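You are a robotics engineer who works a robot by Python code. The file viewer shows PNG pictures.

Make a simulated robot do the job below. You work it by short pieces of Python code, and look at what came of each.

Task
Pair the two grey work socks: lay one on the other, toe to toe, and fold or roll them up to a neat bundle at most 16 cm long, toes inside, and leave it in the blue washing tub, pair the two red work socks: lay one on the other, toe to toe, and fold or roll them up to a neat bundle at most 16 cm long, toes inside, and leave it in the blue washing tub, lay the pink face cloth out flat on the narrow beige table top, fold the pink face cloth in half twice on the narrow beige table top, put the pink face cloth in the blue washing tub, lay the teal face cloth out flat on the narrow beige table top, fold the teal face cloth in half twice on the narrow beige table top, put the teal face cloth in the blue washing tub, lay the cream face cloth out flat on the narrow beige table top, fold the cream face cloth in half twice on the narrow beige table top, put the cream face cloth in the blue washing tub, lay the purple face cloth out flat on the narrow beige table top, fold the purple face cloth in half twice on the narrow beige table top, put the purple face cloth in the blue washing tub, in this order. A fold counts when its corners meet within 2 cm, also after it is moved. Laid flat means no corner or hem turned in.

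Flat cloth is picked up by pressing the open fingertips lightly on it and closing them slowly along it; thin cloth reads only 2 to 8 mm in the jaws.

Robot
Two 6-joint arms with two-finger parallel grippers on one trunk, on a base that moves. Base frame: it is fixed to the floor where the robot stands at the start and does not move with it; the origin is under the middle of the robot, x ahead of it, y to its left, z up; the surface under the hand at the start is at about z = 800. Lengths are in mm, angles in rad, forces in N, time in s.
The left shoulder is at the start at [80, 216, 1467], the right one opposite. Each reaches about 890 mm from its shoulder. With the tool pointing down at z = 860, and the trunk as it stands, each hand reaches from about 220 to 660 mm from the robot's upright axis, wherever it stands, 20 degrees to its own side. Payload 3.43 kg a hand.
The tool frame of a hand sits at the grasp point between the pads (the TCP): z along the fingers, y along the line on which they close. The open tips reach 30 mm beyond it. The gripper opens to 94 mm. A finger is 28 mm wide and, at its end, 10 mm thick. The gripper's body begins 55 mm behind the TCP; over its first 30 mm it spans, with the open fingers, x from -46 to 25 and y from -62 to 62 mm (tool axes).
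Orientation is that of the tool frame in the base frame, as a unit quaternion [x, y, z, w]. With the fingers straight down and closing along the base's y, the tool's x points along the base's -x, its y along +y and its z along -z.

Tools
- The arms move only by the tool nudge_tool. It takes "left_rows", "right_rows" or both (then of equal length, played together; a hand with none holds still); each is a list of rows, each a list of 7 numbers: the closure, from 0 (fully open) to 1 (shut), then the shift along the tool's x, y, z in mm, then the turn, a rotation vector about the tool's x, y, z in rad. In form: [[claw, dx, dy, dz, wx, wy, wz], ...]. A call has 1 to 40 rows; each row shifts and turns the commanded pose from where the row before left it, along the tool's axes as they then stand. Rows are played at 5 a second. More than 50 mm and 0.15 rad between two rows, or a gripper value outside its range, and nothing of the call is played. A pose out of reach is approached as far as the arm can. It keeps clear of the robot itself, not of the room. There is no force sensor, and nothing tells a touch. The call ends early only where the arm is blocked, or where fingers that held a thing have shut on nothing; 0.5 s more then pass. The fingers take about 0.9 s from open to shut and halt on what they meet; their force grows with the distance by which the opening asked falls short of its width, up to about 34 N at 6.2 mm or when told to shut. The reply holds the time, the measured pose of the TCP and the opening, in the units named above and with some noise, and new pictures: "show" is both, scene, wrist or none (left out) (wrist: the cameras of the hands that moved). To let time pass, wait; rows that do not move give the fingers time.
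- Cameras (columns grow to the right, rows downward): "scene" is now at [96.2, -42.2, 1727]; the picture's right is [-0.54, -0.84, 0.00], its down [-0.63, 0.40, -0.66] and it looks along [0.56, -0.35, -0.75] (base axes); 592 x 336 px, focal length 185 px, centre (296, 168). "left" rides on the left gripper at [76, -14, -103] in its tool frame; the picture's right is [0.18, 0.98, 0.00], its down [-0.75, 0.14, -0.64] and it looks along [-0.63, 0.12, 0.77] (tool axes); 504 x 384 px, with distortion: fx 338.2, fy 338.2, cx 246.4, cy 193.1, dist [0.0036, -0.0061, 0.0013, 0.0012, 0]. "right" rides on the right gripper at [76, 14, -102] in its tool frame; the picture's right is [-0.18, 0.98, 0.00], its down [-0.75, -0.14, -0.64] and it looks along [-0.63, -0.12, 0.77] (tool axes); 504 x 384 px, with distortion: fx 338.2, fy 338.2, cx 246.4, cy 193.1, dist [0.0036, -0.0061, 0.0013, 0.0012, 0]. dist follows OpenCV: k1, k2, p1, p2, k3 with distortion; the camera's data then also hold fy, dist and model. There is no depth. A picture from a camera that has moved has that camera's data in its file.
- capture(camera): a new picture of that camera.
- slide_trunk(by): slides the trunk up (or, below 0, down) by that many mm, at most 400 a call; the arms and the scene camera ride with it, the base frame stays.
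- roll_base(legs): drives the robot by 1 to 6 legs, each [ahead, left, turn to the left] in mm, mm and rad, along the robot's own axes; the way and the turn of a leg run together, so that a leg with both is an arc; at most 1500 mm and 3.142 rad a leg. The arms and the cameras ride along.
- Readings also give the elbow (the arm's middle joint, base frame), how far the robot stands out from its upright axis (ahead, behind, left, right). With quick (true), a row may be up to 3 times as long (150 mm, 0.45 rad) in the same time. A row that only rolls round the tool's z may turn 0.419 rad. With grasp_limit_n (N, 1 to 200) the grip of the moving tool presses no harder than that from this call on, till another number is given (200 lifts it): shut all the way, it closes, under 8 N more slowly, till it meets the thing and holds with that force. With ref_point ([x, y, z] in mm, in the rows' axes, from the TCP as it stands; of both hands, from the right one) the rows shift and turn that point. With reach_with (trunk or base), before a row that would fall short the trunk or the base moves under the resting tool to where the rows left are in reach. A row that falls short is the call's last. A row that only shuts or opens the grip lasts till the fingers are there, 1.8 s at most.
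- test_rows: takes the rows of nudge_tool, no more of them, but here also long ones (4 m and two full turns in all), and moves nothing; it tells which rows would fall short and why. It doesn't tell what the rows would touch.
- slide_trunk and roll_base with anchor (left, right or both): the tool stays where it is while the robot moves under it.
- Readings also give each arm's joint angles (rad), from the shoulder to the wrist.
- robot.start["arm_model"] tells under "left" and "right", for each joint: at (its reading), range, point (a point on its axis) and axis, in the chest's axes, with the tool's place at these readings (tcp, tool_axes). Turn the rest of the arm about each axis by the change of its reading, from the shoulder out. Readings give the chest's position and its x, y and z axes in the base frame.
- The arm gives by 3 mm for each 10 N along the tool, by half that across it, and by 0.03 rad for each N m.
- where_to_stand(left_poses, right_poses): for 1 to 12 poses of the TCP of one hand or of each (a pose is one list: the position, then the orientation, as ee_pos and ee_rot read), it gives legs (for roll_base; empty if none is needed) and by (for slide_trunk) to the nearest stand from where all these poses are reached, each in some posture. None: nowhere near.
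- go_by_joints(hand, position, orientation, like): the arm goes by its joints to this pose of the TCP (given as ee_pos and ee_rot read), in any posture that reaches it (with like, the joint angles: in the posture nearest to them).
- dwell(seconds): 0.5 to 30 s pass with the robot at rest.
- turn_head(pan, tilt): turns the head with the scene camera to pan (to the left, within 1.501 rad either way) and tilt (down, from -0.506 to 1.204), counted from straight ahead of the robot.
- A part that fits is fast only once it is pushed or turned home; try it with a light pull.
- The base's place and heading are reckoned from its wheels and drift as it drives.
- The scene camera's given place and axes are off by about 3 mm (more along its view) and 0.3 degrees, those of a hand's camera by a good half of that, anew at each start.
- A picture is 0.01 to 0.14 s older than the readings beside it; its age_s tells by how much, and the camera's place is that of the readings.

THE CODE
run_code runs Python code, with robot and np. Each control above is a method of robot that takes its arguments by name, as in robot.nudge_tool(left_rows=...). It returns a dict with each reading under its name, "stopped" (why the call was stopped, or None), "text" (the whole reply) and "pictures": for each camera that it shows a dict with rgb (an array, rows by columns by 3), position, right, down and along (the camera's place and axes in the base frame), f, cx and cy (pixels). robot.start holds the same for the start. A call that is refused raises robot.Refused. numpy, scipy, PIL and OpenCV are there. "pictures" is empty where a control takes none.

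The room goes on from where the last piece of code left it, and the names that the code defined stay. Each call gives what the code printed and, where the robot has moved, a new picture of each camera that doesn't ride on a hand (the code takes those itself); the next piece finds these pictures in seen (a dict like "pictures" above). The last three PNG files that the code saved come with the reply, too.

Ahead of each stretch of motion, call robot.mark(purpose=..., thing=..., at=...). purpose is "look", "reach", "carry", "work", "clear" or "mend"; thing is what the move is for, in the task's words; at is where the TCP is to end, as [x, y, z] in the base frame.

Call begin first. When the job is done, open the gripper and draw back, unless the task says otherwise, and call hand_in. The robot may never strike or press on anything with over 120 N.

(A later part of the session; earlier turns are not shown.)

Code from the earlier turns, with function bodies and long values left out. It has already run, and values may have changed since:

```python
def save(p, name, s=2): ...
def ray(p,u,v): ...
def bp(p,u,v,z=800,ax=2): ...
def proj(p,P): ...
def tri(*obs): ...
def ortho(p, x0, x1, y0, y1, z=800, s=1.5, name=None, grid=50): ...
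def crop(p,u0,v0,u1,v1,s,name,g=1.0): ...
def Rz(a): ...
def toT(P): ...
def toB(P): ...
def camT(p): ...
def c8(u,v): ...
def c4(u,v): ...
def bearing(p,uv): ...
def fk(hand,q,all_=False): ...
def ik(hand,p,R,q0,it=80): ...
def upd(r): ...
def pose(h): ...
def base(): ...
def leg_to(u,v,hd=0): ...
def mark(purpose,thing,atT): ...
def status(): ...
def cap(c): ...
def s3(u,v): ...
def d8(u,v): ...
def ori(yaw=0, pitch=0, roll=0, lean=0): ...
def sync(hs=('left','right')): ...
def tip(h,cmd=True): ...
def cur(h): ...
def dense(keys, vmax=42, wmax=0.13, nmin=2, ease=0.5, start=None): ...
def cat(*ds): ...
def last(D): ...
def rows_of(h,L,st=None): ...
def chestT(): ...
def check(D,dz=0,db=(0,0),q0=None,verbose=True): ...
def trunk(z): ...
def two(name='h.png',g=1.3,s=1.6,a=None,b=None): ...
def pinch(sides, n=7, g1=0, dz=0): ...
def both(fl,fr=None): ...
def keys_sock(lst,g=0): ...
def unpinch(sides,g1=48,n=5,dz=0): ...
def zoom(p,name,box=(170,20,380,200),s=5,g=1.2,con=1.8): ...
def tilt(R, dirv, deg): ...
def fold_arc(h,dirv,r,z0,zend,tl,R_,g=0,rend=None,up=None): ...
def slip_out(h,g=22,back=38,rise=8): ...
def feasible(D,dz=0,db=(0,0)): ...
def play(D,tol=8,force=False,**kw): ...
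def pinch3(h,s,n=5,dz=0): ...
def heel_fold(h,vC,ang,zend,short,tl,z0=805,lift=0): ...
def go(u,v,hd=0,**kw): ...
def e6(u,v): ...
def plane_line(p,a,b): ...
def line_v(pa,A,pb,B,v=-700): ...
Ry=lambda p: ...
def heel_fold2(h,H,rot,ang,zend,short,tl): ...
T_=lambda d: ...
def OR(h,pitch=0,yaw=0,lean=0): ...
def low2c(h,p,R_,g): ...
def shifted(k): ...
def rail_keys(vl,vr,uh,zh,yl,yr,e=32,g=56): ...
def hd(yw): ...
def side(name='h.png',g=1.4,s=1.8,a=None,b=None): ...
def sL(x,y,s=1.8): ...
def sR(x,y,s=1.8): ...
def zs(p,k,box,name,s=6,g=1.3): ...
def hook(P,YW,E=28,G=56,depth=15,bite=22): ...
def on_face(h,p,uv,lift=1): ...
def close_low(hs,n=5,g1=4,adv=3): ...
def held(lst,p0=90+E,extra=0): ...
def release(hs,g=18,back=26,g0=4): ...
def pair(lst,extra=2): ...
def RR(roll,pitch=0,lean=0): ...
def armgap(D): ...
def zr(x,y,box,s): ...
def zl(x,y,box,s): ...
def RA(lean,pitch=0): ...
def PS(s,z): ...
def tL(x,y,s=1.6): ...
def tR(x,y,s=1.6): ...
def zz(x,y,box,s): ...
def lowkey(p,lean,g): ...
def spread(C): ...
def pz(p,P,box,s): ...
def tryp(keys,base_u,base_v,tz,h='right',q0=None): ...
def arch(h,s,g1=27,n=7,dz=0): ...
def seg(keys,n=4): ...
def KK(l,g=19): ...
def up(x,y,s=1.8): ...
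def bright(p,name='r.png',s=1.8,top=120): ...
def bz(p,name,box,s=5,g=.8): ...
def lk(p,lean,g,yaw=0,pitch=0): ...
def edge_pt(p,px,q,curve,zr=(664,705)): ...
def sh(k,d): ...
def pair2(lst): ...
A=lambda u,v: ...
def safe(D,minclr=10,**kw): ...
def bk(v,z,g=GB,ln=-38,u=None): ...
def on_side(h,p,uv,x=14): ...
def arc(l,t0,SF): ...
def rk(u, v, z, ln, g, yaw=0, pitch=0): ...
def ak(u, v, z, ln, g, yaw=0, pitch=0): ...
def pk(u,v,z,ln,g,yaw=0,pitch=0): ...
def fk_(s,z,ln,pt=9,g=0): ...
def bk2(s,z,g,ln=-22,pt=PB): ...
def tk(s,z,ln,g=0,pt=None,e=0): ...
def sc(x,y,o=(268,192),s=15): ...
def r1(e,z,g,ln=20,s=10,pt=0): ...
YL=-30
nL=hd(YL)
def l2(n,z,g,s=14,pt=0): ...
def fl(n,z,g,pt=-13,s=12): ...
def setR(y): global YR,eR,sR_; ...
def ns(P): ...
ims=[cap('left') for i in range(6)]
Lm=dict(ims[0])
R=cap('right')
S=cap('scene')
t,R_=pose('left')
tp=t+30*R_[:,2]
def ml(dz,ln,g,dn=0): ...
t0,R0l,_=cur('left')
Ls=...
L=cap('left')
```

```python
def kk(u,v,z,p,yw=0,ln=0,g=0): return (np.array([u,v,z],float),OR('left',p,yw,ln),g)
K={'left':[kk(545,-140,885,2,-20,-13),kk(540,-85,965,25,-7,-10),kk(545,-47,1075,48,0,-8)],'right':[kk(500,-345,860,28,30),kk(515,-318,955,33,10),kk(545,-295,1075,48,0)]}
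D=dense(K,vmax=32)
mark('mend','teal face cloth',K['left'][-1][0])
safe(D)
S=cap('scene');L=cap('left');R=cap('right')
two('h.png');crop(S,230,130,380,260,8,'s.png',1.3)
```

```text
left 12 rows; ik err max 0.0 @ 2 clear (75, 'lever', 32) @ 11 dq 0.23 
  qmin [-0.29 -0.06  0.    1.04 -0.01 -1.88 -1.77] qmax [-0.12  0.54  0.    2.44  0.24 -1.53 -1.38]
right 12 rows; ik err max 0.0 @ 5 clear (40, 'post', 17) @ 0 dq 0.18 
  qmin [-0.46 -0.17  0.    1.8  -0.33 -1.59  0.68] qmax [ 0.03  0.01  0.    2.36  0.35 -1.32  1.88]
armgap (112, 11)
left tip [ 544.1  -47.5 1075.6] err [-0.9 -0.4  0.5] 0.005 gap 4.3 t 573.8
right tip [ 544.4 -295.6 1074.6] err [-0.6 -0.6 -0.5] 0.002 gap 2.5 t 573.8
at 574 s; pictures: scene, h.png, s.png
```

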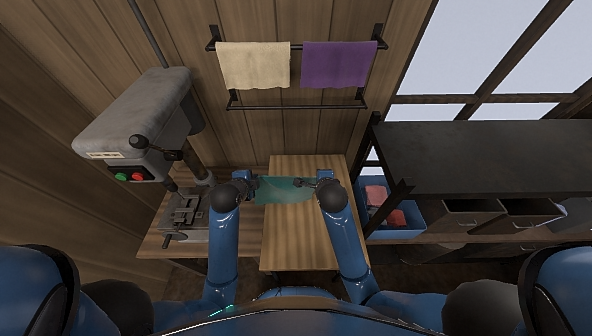

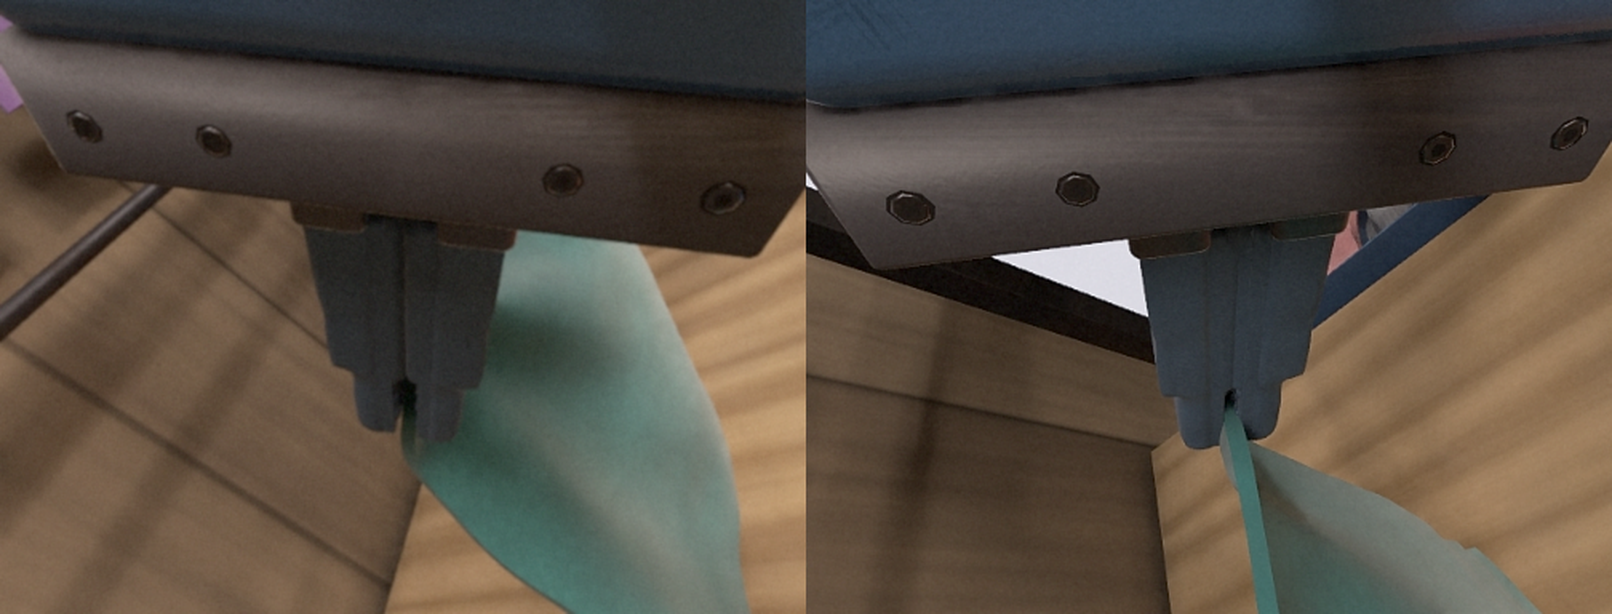

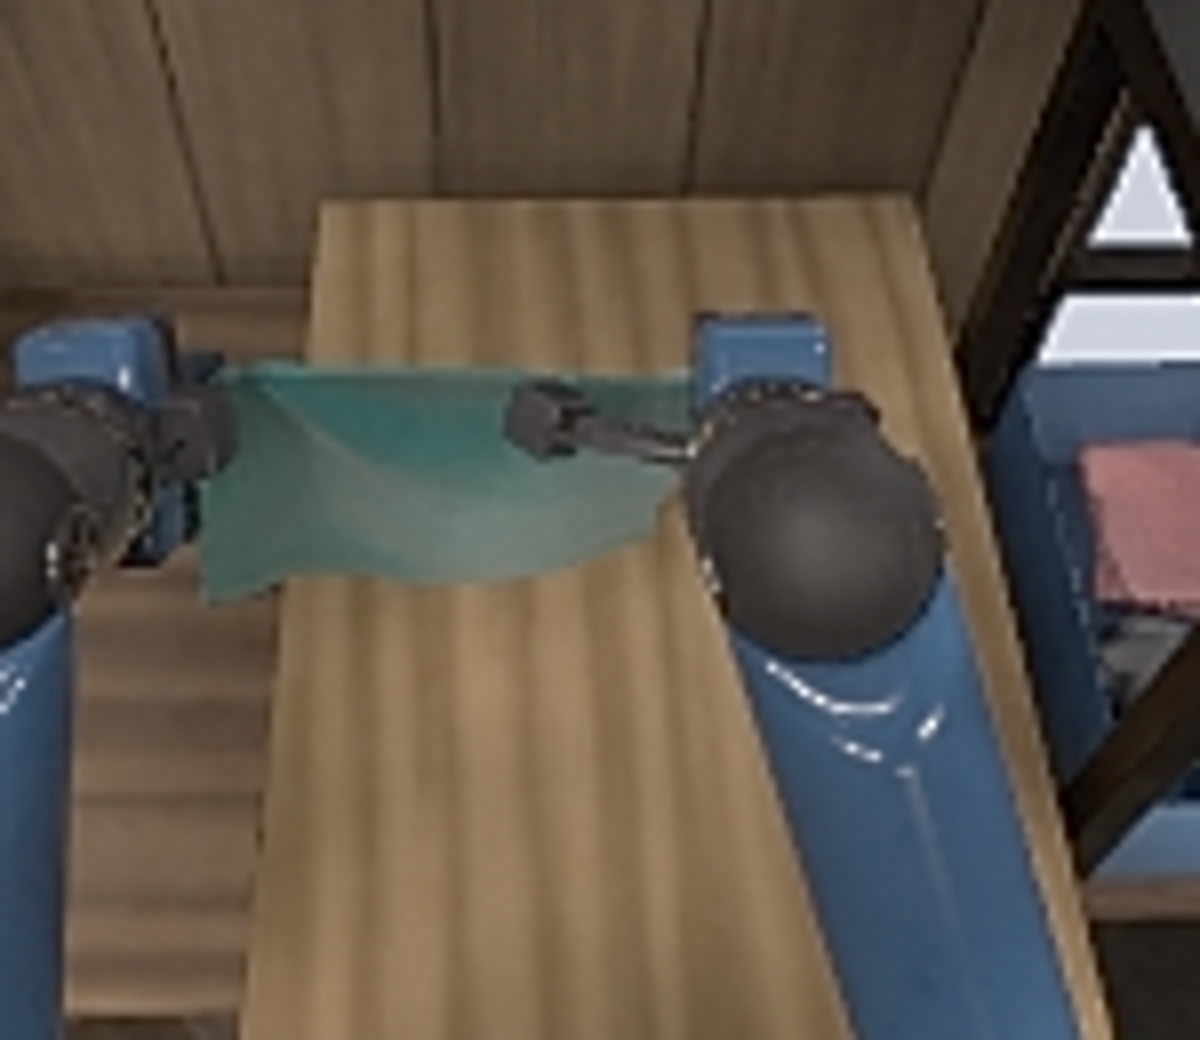

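```python
def sc8(x,y): return sc(x,y,(230,130),8)
for px in[(207,600),(290,575),(460,582),(650,535),(675,485),(198,480)]:
    print(px,[bp(S,*sc8(*px),z).round().tolist() for z in(835,850,900)])
print(S['position'])
print('L hem',[on_side('left',L,tL(*p),x) for p,x in(((405,430),8),((410,462),8),((430,490),8))])
bz(L,'l.png',(40,0,330,200),5,g=.7);bz(R,'r.png',(0,0,330,200),4,g=.7)
```

```text
(207, 600) [[554.0, -12.0, 835.0], [546.0, -15.0, 850.0], [521.0, -27.0, 900.0]]
(290, 575) [[571.0, -60.0, 835.0], [563.0, -63.0, 850.0], [536.0, -72.0, 900.0]]
(460, 582) [[566.0, -164.0, 835.0], [558.0, -165.0, 850.0], [531.0, -168.0, 900.0]]
(650, 535) [[598.0, -282.0, 835.0], [589.0, -280.0, 850.0], [561.0, -276.0, 900.0]]
(675, 485) [[634.0, -300.0, 835.0], [625.0, -298.0, 850.0], [594.0, -292.0, 900.0]]
(198, 480) [[639.0, 5.0, 835.0], [630.0, 1.0, 850.0], [599.0, -12.0, 900.0]]
[ 137.71083396 -206.02380011 1646.4       ]
L hem [array([8. , 0.9, 4.4]), array([ 8. , -0.5, 25. ]), array([ 8. , -7.2, 44.3])]
at 574 s; pictures: l.png, r.png
```

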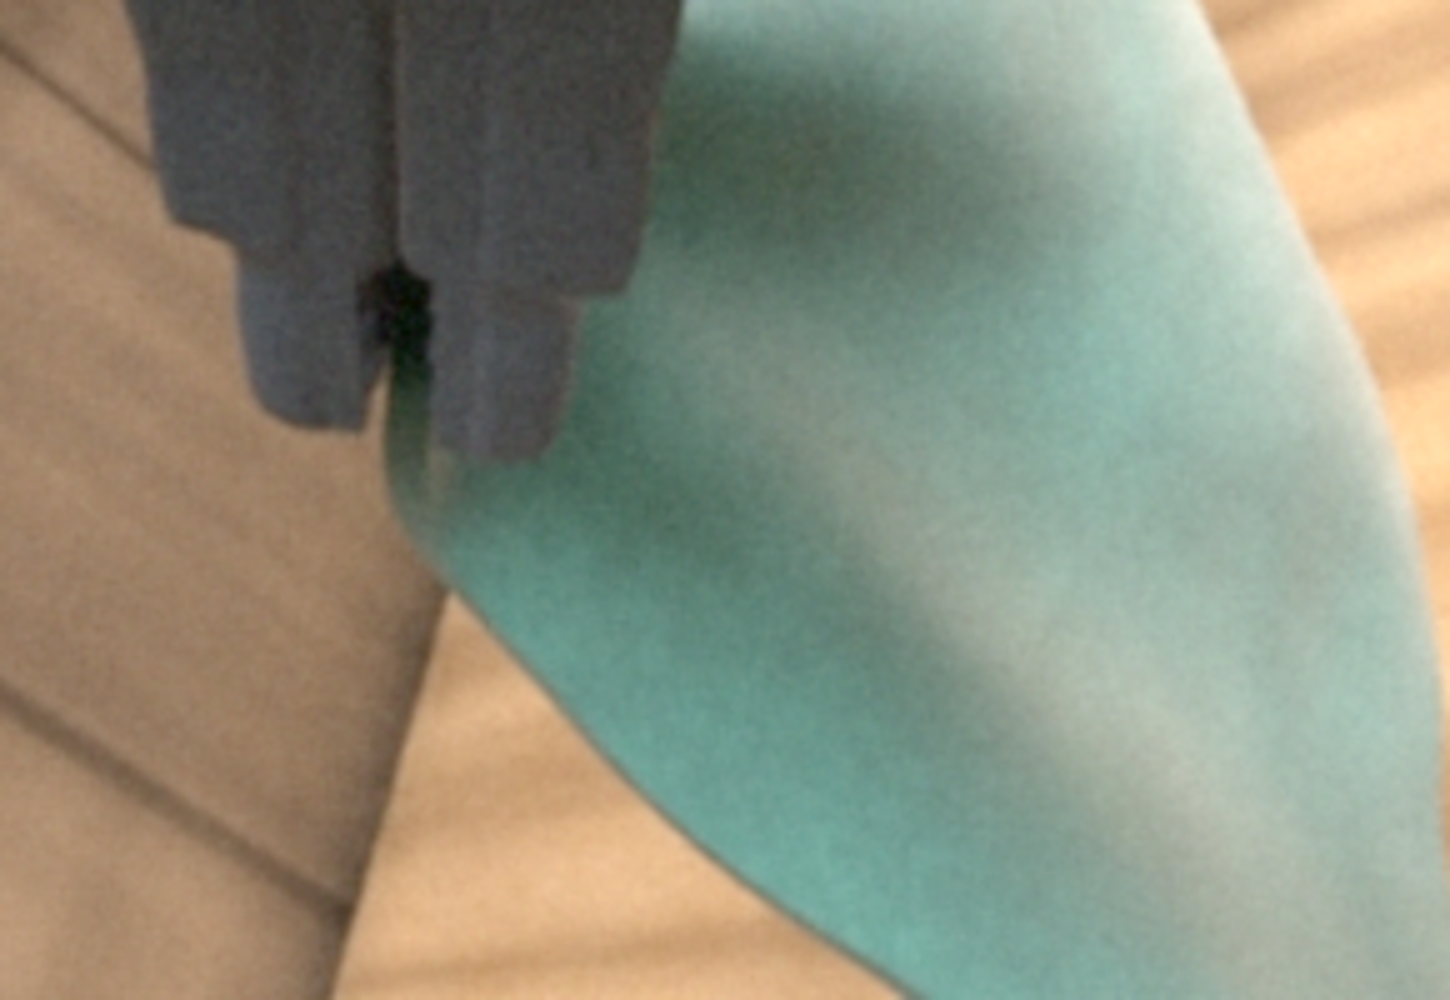

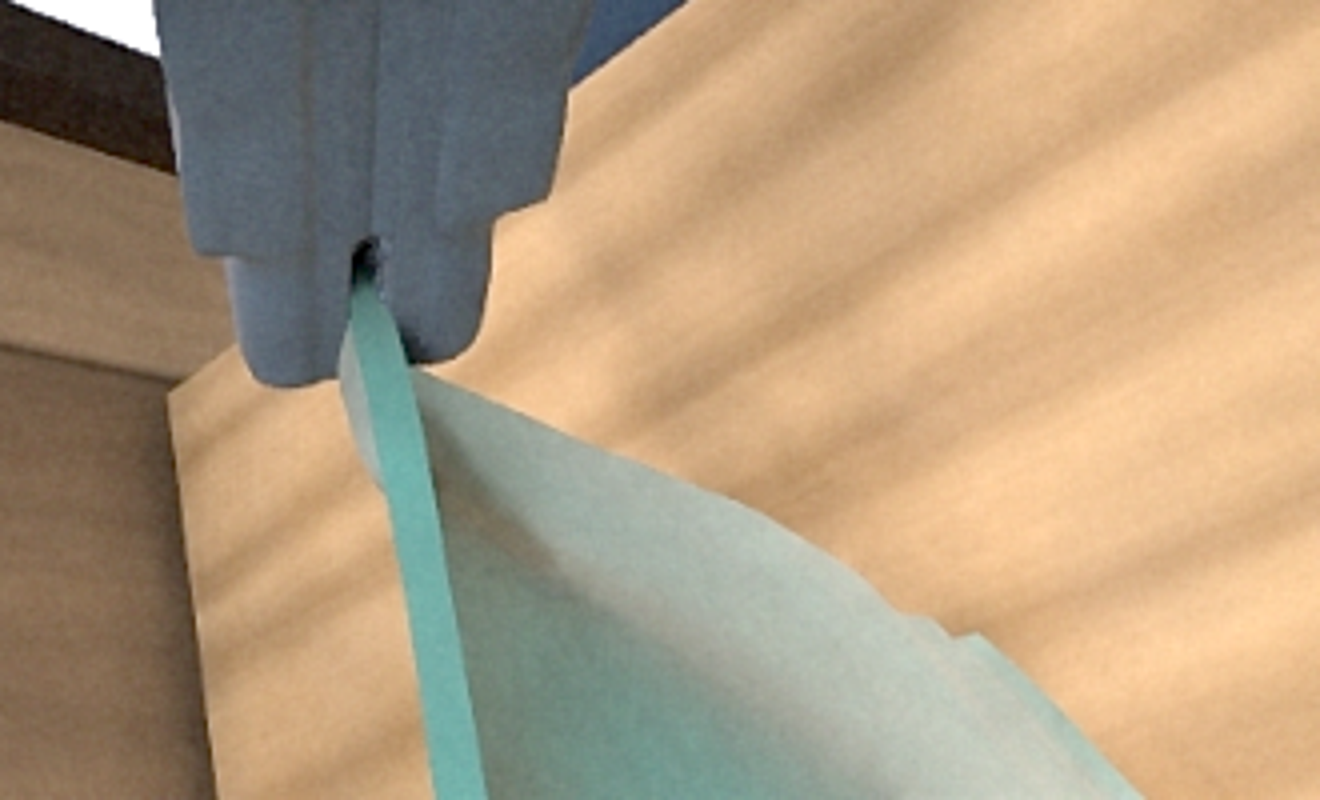

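```python
SP=252
def pk(l): return {'left':[kk(u,vl,z,p,0,-6) for u,vl,z,p in l],'right':[kk(u,vl-SP,z,p,0) for u,vl,z,p in l]}
K=pk([(596,-55,1062,46),(578,-56,1030,42),(510,-54,975,36),(430,-50,920,28),(368,-47,878,20)])
D=dense(K,vmax=[26,26,30,30,26]);check(D);print(armgap(D))
K2=pk([(400,-45,895,10),(460,-43,892,0),(510,-42,855,-8),(540,-42,818,-12)]);D2=dense(K2,vmax=25,start=last(D));check(cat(D,D2))
```

```text
left 14 rows; ik err max 0.0 @ 1 clear (77, 'lever', 32) @ 0 dq 0.09 
  qmin [-0.19 -0.49  0.    2.25 -0.04 -1.54 -1.39] qmax [-0.13  0.07  0.    2.38  0.03 -1.46 -1.36]
right 14 rows; ik err max 0.0 @ 1 clear (135, 'table', 26) @ 13 dq 0.08 
  qmin [-0.61 -0.38  0.    2.19 -0.3  -1.58  1.82] qmax [-0.35  0.11  0.    2.31 -0.2  -1.55  2.15]
(113, 0)
left 24 rows; ik err max 0.0 @ 15 clear (77, 'lever', 32) @ 0 dq 0.19 
  qmin [-0.19 -0.49  0.    1.29 -0.04 -1.99 -1.5 ] qmax [-0.05  0.35  0.    2.38  0.12 -1.46 -1.36]
right 24 rows; ik err max 0.0 @ 15 clear (86, 'table', 24) @ 23 dq 0.16 
  qmin [-0.61 -0.38  0.    1.21 -0.3  -1.99  1.82] qmax [-0.26  0.4   0.    2.31  0.06 -1.55  2.15]
at 574 s; pictures: none, as the robot has not moved
```

```python
mark('work','teal face cloth',K['left'][-1][0])
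safe(D)
S=cap('scene');L=cap('left');R=cap('right')
two('h.png');ortho(S,330,680,-400,50,z=803,s=2.4,name='o.png')
```

```text
left 14 rows; ik err max 0.0 @ 1 clear (77, 'lever', 32) @ 0 dq 0.09 
  qmin [-0.19 -0.49  0.    2.25 -0.04 -1.54 -1.39] qmax [-0.13  0.07  0.    2.38  0.03 -1.46 -1.36]
right 14 rows; ik err max 0.0 @ 1 clear (135, 'table', 26) @ 13 dq 0.08 
  qmin [-0.61 -0.38  0.    2.19 -0.3  -1.58  1.82] qmax [-0.35  0.11  0.    2.31 -0.2  -1.55  2.15]
armgap (113, 0)
left tip [367.7 -46.9 878. ] err [-0.5  0.1 -0.1] 0.009 gap 4.3 t 577.4
right tip [ 368.9 -299.   877.4] err [ 0.7 -0.3 -0.7] 0.013 gap 2.5 t 577.4
at 577 s; pictures: scene, h.png, o.png
```

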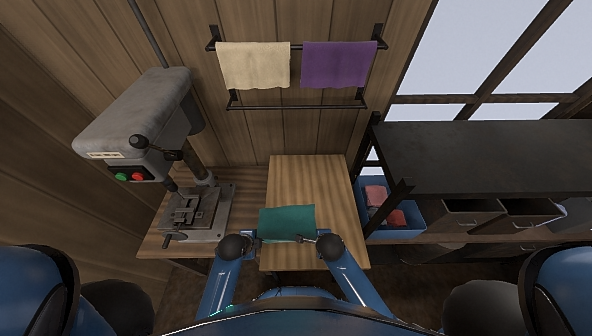

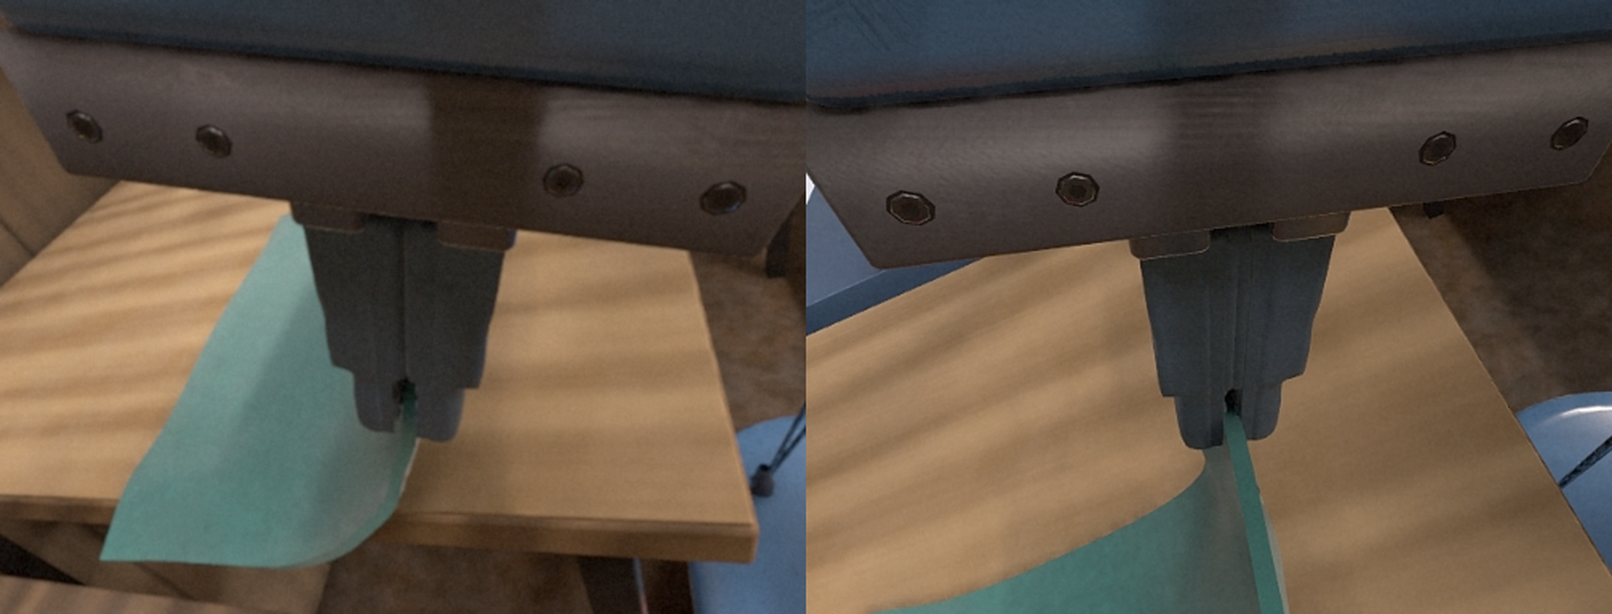

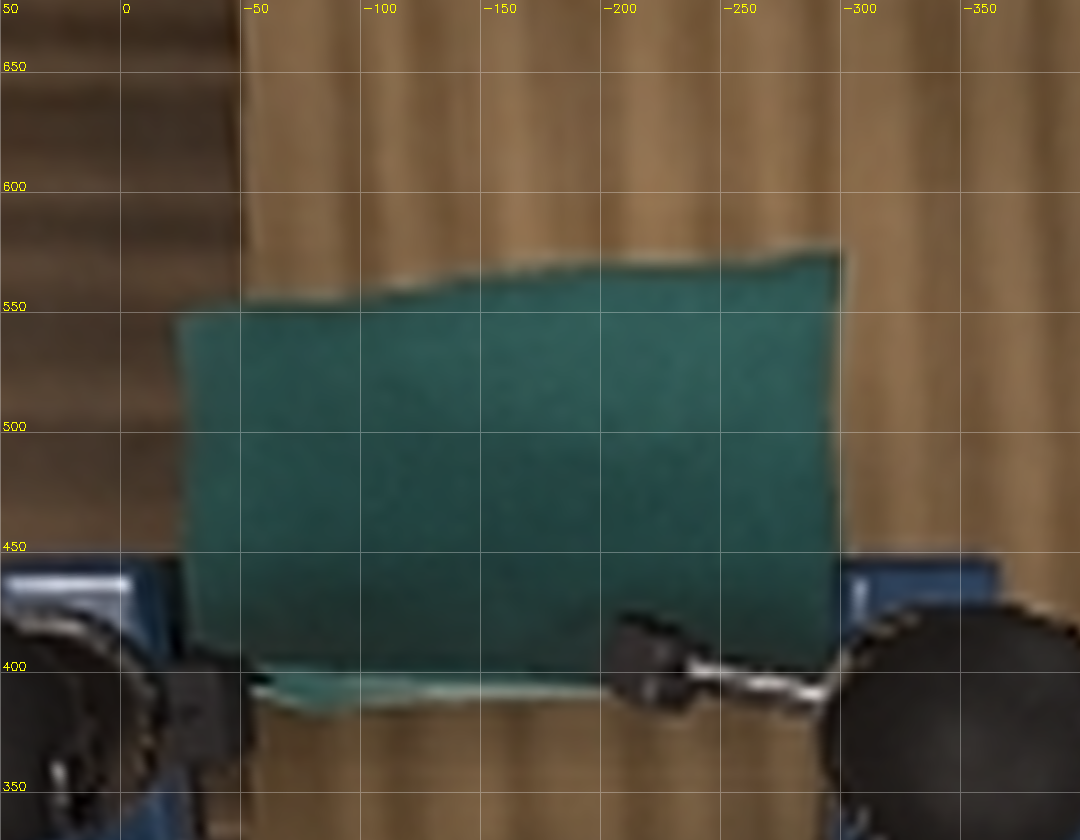

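```python
def plane_hit(p,uv,A,B,C):
    n=np.cross(B-A,C-A);o,d=ray(p,*uv);return o+d*((A-o)@n)/(d@n)
A_=np.array([551,-24,803.]);B_=np.array([410,-31,803.])
pts=[plane_hit(L,tL(*q),A_,B_,S['position']) for q in[(410,440),(402,480),(385,520),(350,552),(300,566),(250,567),(200,563),(150,561),(101,560)]]
print(np.round(pts));print('len',np.linalg.norm(np.diff([tip('left')]+pts,axis=0),axis=1).round())
print('R bite',on_side('right',R,tR(1233,407),14),on_side('right',R,tR(1240,445),30))
print('far right corner L cam',[bp(L,*tL(283,217),z).round() for z in(803,808,815)])
print('far edge L cam',[bp(L,*tL(*q),804).round() for q in[(120,500),(140,465),(170,415),(210,340),(250,275)]])
print('right hem R cam',[bp(R,*tR(*q),803).round() for q in[(880,608),(1000,578),(1100,540)]])
crop(S,240,190,340,260,12,'s.png',1.4)
```

```text
[[374. -44. 862.]
 [381. -40. 845.]
 [394. -36. 826.]
 [414. -32. 807.]
 [440. -28. 798.]
 [465. -27. 795.]
 [490. -26. 796.]
 [519. -24. 796.]
 [549. -23. 795.]]
len [17. 19. 23. 28. 28. 25. 25. 28. 31.]
R bite [ 14.   -0.5 -19. ] [ 30.    1.7 -32.6]
far right corner L cam [array([ 571., -301.,  803.]), array([ 564., -292.,  808.]), array([ 554., -279.,  815.])]
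far edge L cam [array([550., -48., 804.]), array([551., -67., 804.]), array([553., -99., 804.]), array([ 560., -158.,  804.]), array([ 563., -223.,  804.])]
right hem R cam [array([ 559., -300.,  803.]), array([ 497., -296.,  803.]), array([ 449., -298.,  803.])]
at 577 s; pictures: s.png
```

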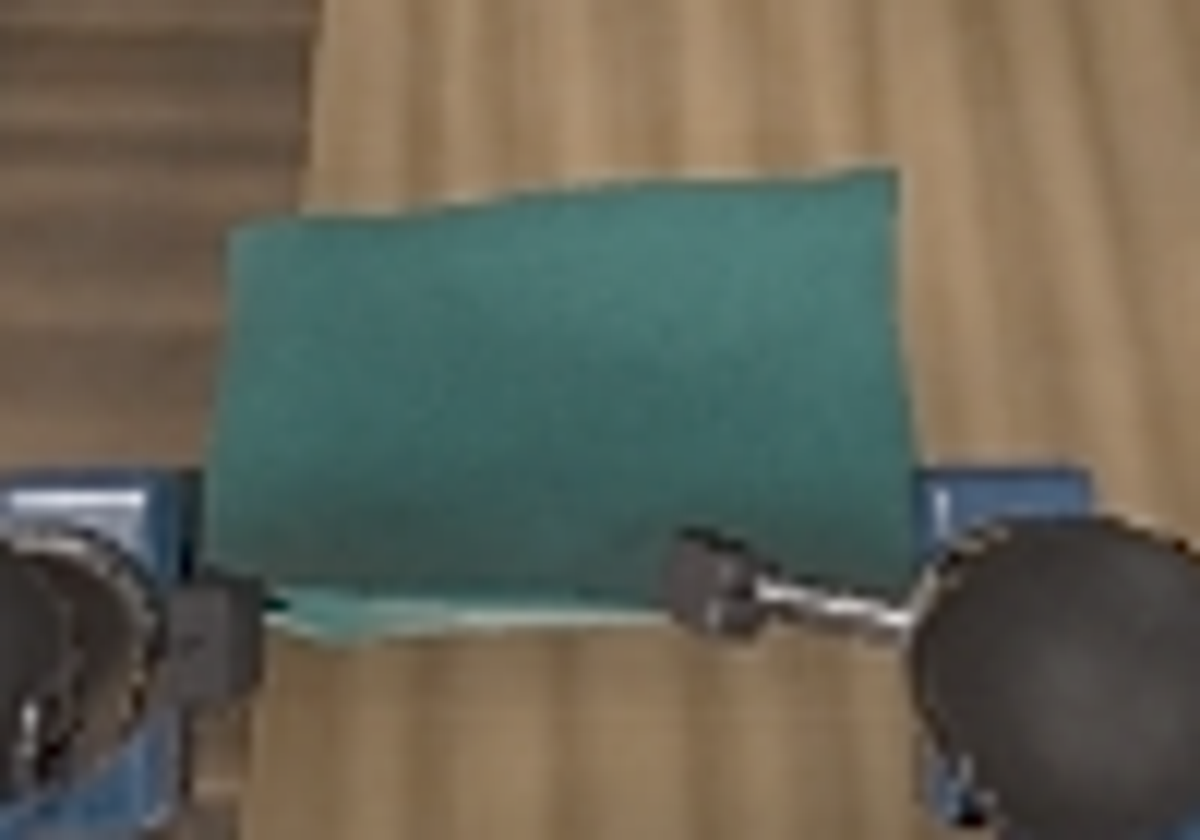

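```python
def pk2(l): return {'left':[kk(ul,vl,z,p,yw,ln) for ul,ur,vl,vr,z,p,yw,ln in l],'right':[kk(ur,vr,z,p,yw) for ul,ur,vl,vr,z,p,yw,ln in l]}
K=pk2([(395,402,-42,-299,890,12,1,-10),(448,468,-37,-299,888,0,3,-13),(492,519,-35,-299,858,-9,4,-14),(510,539,-34,-299,832,-14,4,-14)])
D=dense(K,vmax=22)
mark('work','teal face cloth',K['left'][-1][0])
safe(D)
S=cap('scene');L=cap('left');R=cap('right')
two('h.png');ortho(S,330,680,-400,50,z=806,s=2.4,name='o.png')
```

```text
left 11 rows; ik err max 0.0 @ 1 clear (66, 'drilltab', 32) @ 10 dq 0.14 
  qmin [-0.14 -0.44  0.    1.43  0.07 -1.98 -1.5 ] qmax [ 0.04  0.27  0.    2.31  0.27 -1.54 -1.4 ]
right 11 rows; ik err max 0.0 @ 1 clear (97, 'table', 24) @ 10 dq 0.16 
  qmin [-0.57 -0.33  0.    1.22 -0.16 -1.98  1.77] qmax [-0.26  0.42  0.    2.24  0.05 -1.64  2.1 ]
armgap (121, 0)
left tip [511.  -37.2 832.1] err [ 1.  -3.   0.1] 0.009 gap 4.3 t 580.0
right tip [ 539.4 -296.9  831.6] err [ 0.4  1.7 -0.4] 0.015 gap 2.5 t 580.0
at 580 s; pictures: scene, h.png, o.png
```

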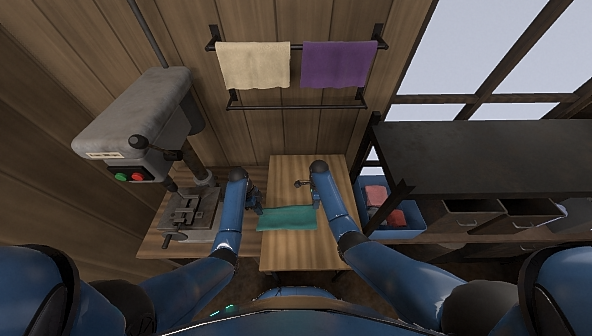

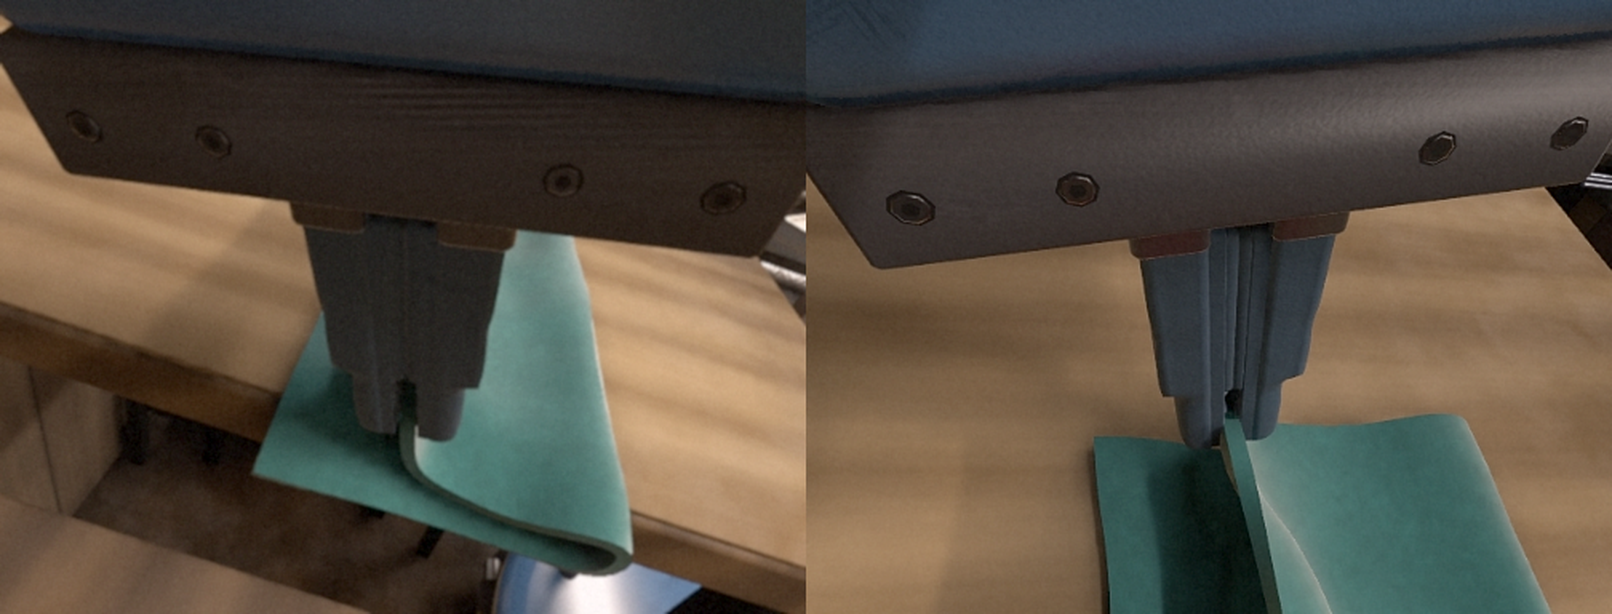

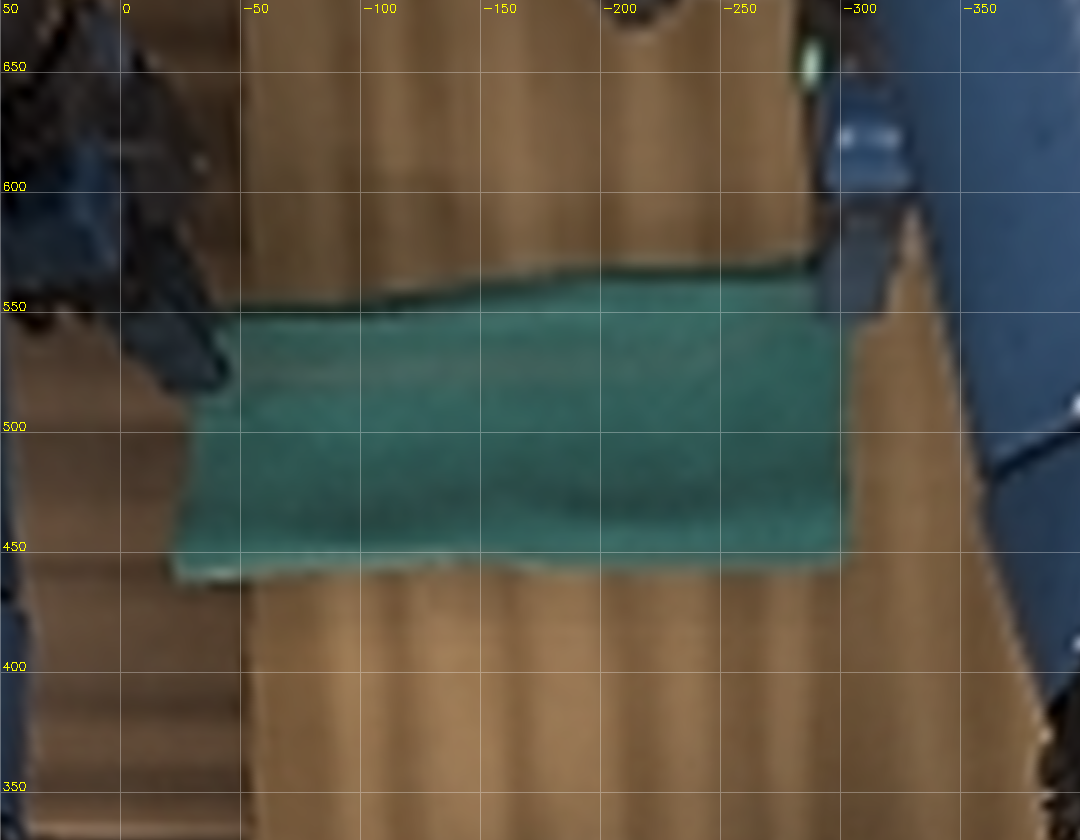

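```python
K=pk2([(517,547,-39,-296,819,-18,4,-14),(520,550,-39,-296,814,-19,4,-14)])
D=dense(K,vmax=12)
def openfar(D,gs,z=None):
    out={}
    for h in D:
        t,R_,_=D[h][-1];y=R_[:,1];yh=np.r_[y[:2],0]/np.linalg.norm(y[:2]);g0=4
        out[h]=[(t+y*g0/2+yh*(g-g0)*np.linalg.norm(y[:2])-y*g/2,R_,g) for g in gs]
    return out
D2=openfar(D,[12,22,32,42,48])
up_={h:[(D2[h][-1][0]+[3,0,dz],D2[h][-1][1],48) for dz in(5,16,26)] for h in D2}
mark('work','teal face cloth',K['left'][-1][0])
safe(D)
mark('clear','teal face cloth',up_['left'][-1][0])
safe(cat(D2,up_))
S=cap('scene');L=cap('left');R=cap('right')
two('h.png');ortho(S,330,680,-400,50,z=806,s=2.4,name='o.png')
```

```text
left 3 rows; ik err max 0.0 @ 2 clear (62, 'drilltab', 32) @ 2 dq 0.07 
  qmin [ 0.02  0.3   0.    1.22  0.26 -1.92 -1.52] qmax [ 0.03  0.36  0.    1.36  0.26 -1.9  -1.5 ]
right 3 rows; ik err max 0.0 @ 2 clear (72, 'table', 24) @ 2 dq 0.09 
  qmin [-0.26  0.46  0.    0.96  0.05 -1.87  1.76] qmax [-0.25  0.54  0.    1.13  0.06 -1.82  1.76]
armgap (135, 2)
left tip [520.  -40.2 814.7] err [-0.2 -1.   0.7] 0.009 gap 4.3 t 581.0
right tip [ 550.4 -295.2  814.2] err [0.4 0.5 0.2] 0.011 gap 2.5 t 581.0
left 8 rows; ik err max 0.0 @ 3 clear (62, 'drilltab', 32) @ 0 dq 0.04 
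  qmin [ 0.02  0.37  0.    1.14  0.26 -1.96 -1.52] qmax [ 0.02  0.43  0.    1.21  0.27 -1.88 -1.5 ]
right 8 rows; ik err max 0.0 @ 4 clear (73, 'table', 24) @ 0 dq 0.05 
  qmin [-0.25  0.55  0.    0.83  0.06 -1.87  1.74] qmax [-0.24  0.63  0.    0.93  0.06 -1.78  1.75]
armgap (133, 4)
left tip [544.  -39.7 847.3] err [ 0.2 -0.4  0.3] 0.002 gap 48.2 t 583.0
right tip [ 574. -295.  847.] err [ 0.3 -0.6 -0.1] 0.008 gap 48.2 t 583.0
at 583 s; pictures: scene, h.png, o.png
```

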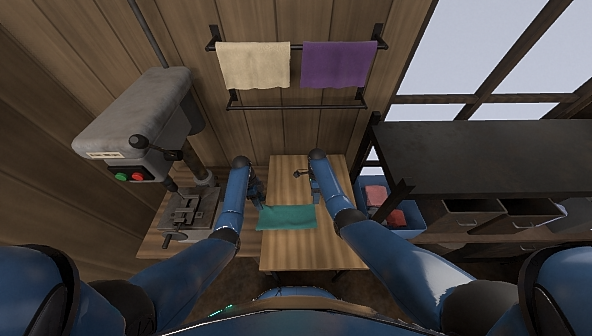

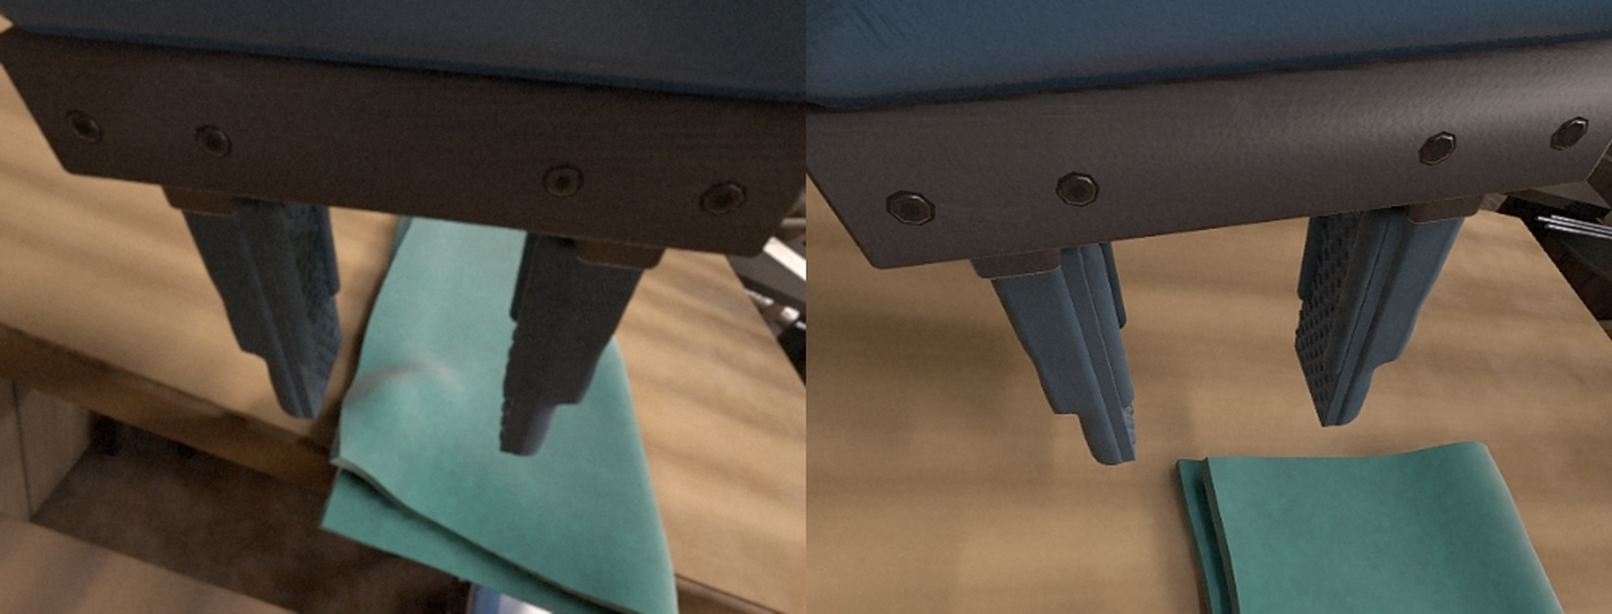

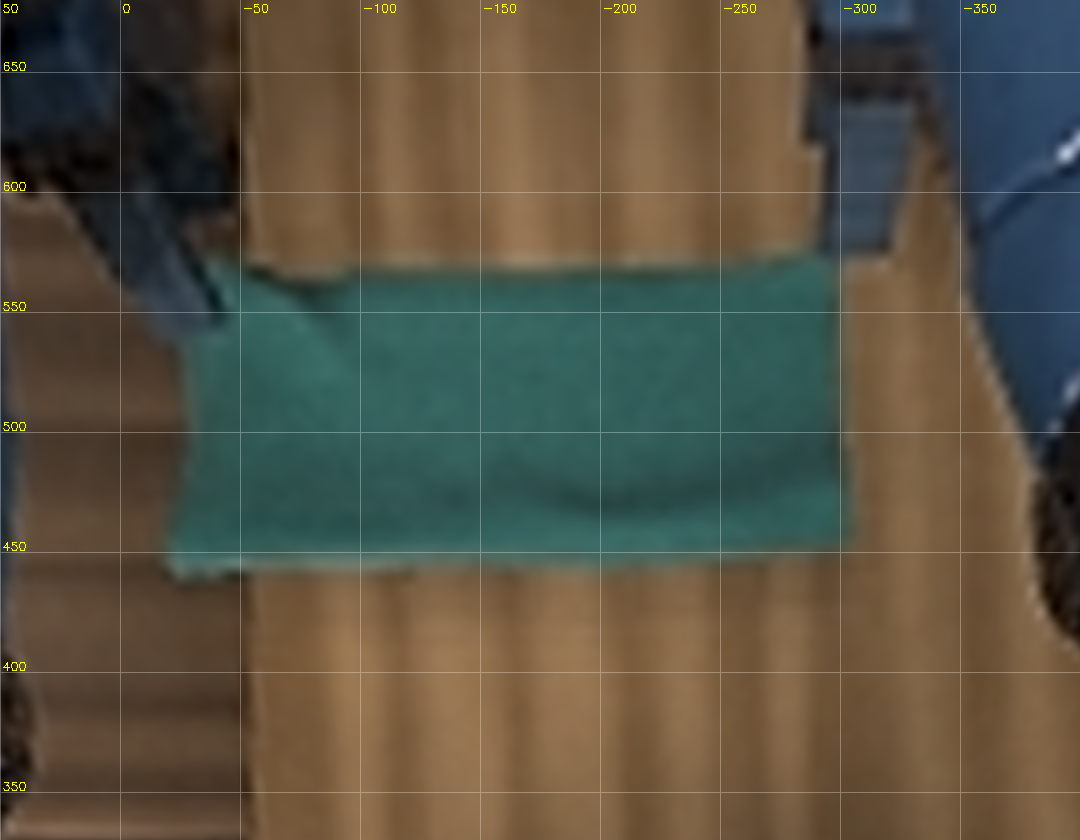

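```python
La,Ra,Sa=L,R,S
bz(La,'l.png',(60,0,330,150),5,g=.8);bz(Ra,'r.png',(30,20,300,140),5,g=.8)
import linecache
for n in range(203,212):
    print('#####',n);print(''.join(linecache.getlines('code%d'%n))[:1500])
```

```text
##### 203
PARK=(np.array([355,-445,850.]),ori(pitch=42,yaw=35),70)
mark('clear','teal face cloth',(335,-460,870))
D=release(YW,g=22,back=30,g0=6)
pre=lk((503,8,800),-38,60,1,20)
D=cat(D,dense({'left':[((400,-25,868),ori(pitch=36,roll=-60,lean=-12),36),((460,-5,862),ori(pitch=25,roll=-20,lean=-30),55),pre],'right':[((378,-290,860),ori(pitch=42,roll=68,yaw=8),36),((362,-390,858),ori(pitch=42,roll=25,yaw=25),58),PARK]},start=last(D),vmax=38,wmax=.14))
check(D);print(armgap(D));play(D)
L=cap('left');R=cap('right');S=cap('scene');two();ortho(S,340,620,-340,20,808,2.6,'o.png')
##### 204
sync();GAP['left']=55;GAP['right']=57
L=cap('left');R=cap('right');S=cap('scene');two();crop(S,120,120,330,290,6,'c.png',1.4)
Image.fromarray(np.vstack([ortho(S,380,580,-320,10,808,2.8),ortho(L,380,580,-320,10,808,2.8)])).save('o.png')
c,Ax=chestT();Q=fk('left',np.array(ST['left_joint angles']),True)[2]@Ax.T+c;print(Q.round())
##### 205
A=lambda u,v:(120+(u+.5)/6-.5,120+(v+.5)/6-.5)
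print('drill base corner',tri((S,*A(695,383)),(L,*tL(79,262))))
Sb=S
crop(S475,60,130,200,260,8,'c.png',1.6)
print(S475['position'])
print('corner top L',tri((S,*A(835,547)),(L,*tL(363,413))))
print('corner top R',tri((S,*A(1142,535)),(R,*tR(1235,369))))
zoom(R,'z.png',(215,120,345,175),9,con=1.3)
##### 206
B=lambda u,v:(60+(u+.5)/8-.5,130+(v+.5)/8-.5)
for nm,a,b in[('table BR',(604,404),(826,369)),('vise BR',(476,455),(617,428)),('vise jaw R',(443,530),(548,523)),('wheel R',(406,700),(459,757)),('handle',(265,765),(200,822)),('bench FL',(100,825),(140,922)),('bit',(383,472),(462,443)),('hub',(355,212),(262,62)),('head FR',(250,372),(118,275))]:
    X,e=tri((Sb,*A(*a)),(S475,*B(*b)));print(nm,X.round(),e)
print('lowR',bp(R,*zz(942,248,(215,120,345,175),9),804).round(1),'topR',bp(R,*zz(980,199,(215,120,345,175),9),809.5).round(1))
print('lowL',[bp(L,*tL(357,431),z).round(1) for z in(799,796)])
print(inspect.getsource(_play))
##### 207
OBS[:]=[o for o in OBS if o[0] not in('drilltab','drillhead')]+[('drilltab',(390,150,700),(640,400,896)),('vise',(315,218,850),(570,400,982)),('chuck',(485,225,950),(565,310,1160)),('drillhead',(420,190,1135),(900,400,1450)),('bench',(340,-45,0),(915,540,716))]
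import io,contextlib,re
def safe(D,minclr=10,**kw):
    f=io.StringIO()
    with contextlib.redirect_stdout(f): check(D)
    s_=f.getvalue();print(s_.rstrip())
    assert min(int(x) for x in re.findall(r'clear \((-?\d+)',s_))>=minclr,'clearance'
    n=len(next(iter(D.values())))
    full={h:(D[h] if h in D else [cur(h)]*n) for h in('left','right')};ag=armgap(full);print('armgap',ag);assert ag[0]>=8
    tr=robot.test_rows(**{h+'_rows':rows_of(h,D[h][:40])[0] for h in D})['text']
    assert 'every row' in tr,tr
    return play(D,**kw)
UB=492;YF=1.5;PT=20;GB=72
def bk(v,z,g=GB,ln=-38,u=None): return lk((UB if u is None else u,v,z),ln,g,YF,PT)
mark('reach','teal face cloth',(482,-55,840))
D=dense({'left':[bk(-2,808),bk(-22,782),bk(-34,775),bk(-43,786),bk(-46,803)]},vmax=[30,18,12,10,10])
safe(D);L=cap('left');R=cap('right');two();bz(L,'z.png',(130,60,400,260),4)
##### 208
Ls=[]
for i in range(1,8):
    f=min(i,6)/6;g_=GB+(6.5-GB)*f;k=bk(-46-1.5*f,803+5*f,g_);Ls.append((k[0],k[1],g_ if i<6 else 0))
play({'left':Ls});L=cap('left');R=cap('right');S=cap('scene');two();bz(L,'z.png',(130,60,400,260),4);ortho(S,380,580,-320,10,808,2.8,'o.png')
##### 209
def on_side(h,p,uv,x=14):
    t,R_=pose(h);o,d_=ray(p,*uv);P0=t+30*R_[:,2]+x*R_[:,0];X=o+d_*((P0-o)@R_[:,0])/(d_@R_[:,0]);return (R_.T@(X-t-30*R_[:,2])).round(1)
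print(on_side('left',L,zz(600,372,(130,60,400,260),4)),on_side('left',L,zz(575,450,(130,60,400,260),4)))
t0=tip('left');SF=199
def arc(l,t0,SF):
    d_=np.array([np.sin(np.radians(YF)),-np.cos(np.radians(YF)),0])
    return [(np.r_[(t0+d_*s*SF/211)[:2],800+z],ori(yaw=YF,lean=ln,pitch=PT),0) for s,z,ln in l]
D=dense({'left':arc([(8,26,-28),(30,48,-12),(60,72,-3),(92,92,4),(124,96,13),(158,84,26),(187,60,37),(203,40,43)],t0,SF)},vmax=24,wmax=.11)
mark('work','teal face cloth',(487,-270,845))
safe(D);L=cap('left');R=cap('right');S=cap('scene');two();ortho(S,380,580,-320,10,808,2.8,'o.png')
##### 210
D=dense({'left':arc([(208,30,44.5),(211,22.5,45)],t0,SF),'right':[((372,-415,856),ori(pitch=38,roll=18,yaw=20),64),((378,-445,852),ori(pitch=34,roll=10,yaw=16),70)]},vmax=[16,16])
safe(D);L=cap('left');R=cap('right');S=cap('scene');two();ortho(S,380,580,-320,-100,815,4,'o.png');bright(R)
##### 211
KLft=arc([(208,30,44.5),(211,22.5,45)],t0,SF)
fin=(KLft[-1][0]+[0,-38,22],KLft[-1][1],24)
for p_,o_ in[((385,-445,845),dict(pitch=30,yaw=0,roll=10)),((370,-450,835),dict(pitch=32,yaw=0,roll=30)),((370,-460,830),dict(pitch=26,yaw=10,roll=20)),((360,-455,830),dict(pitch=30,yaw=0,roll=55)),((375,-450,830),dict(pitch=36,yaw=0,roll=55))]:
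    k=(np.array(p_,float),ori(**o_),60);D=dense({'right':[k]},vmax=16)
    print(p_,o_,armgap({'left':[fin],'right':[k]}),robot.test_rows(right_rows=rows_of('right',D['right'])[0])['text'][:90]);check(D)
at 583 s; pictures: l.png, r.png
```

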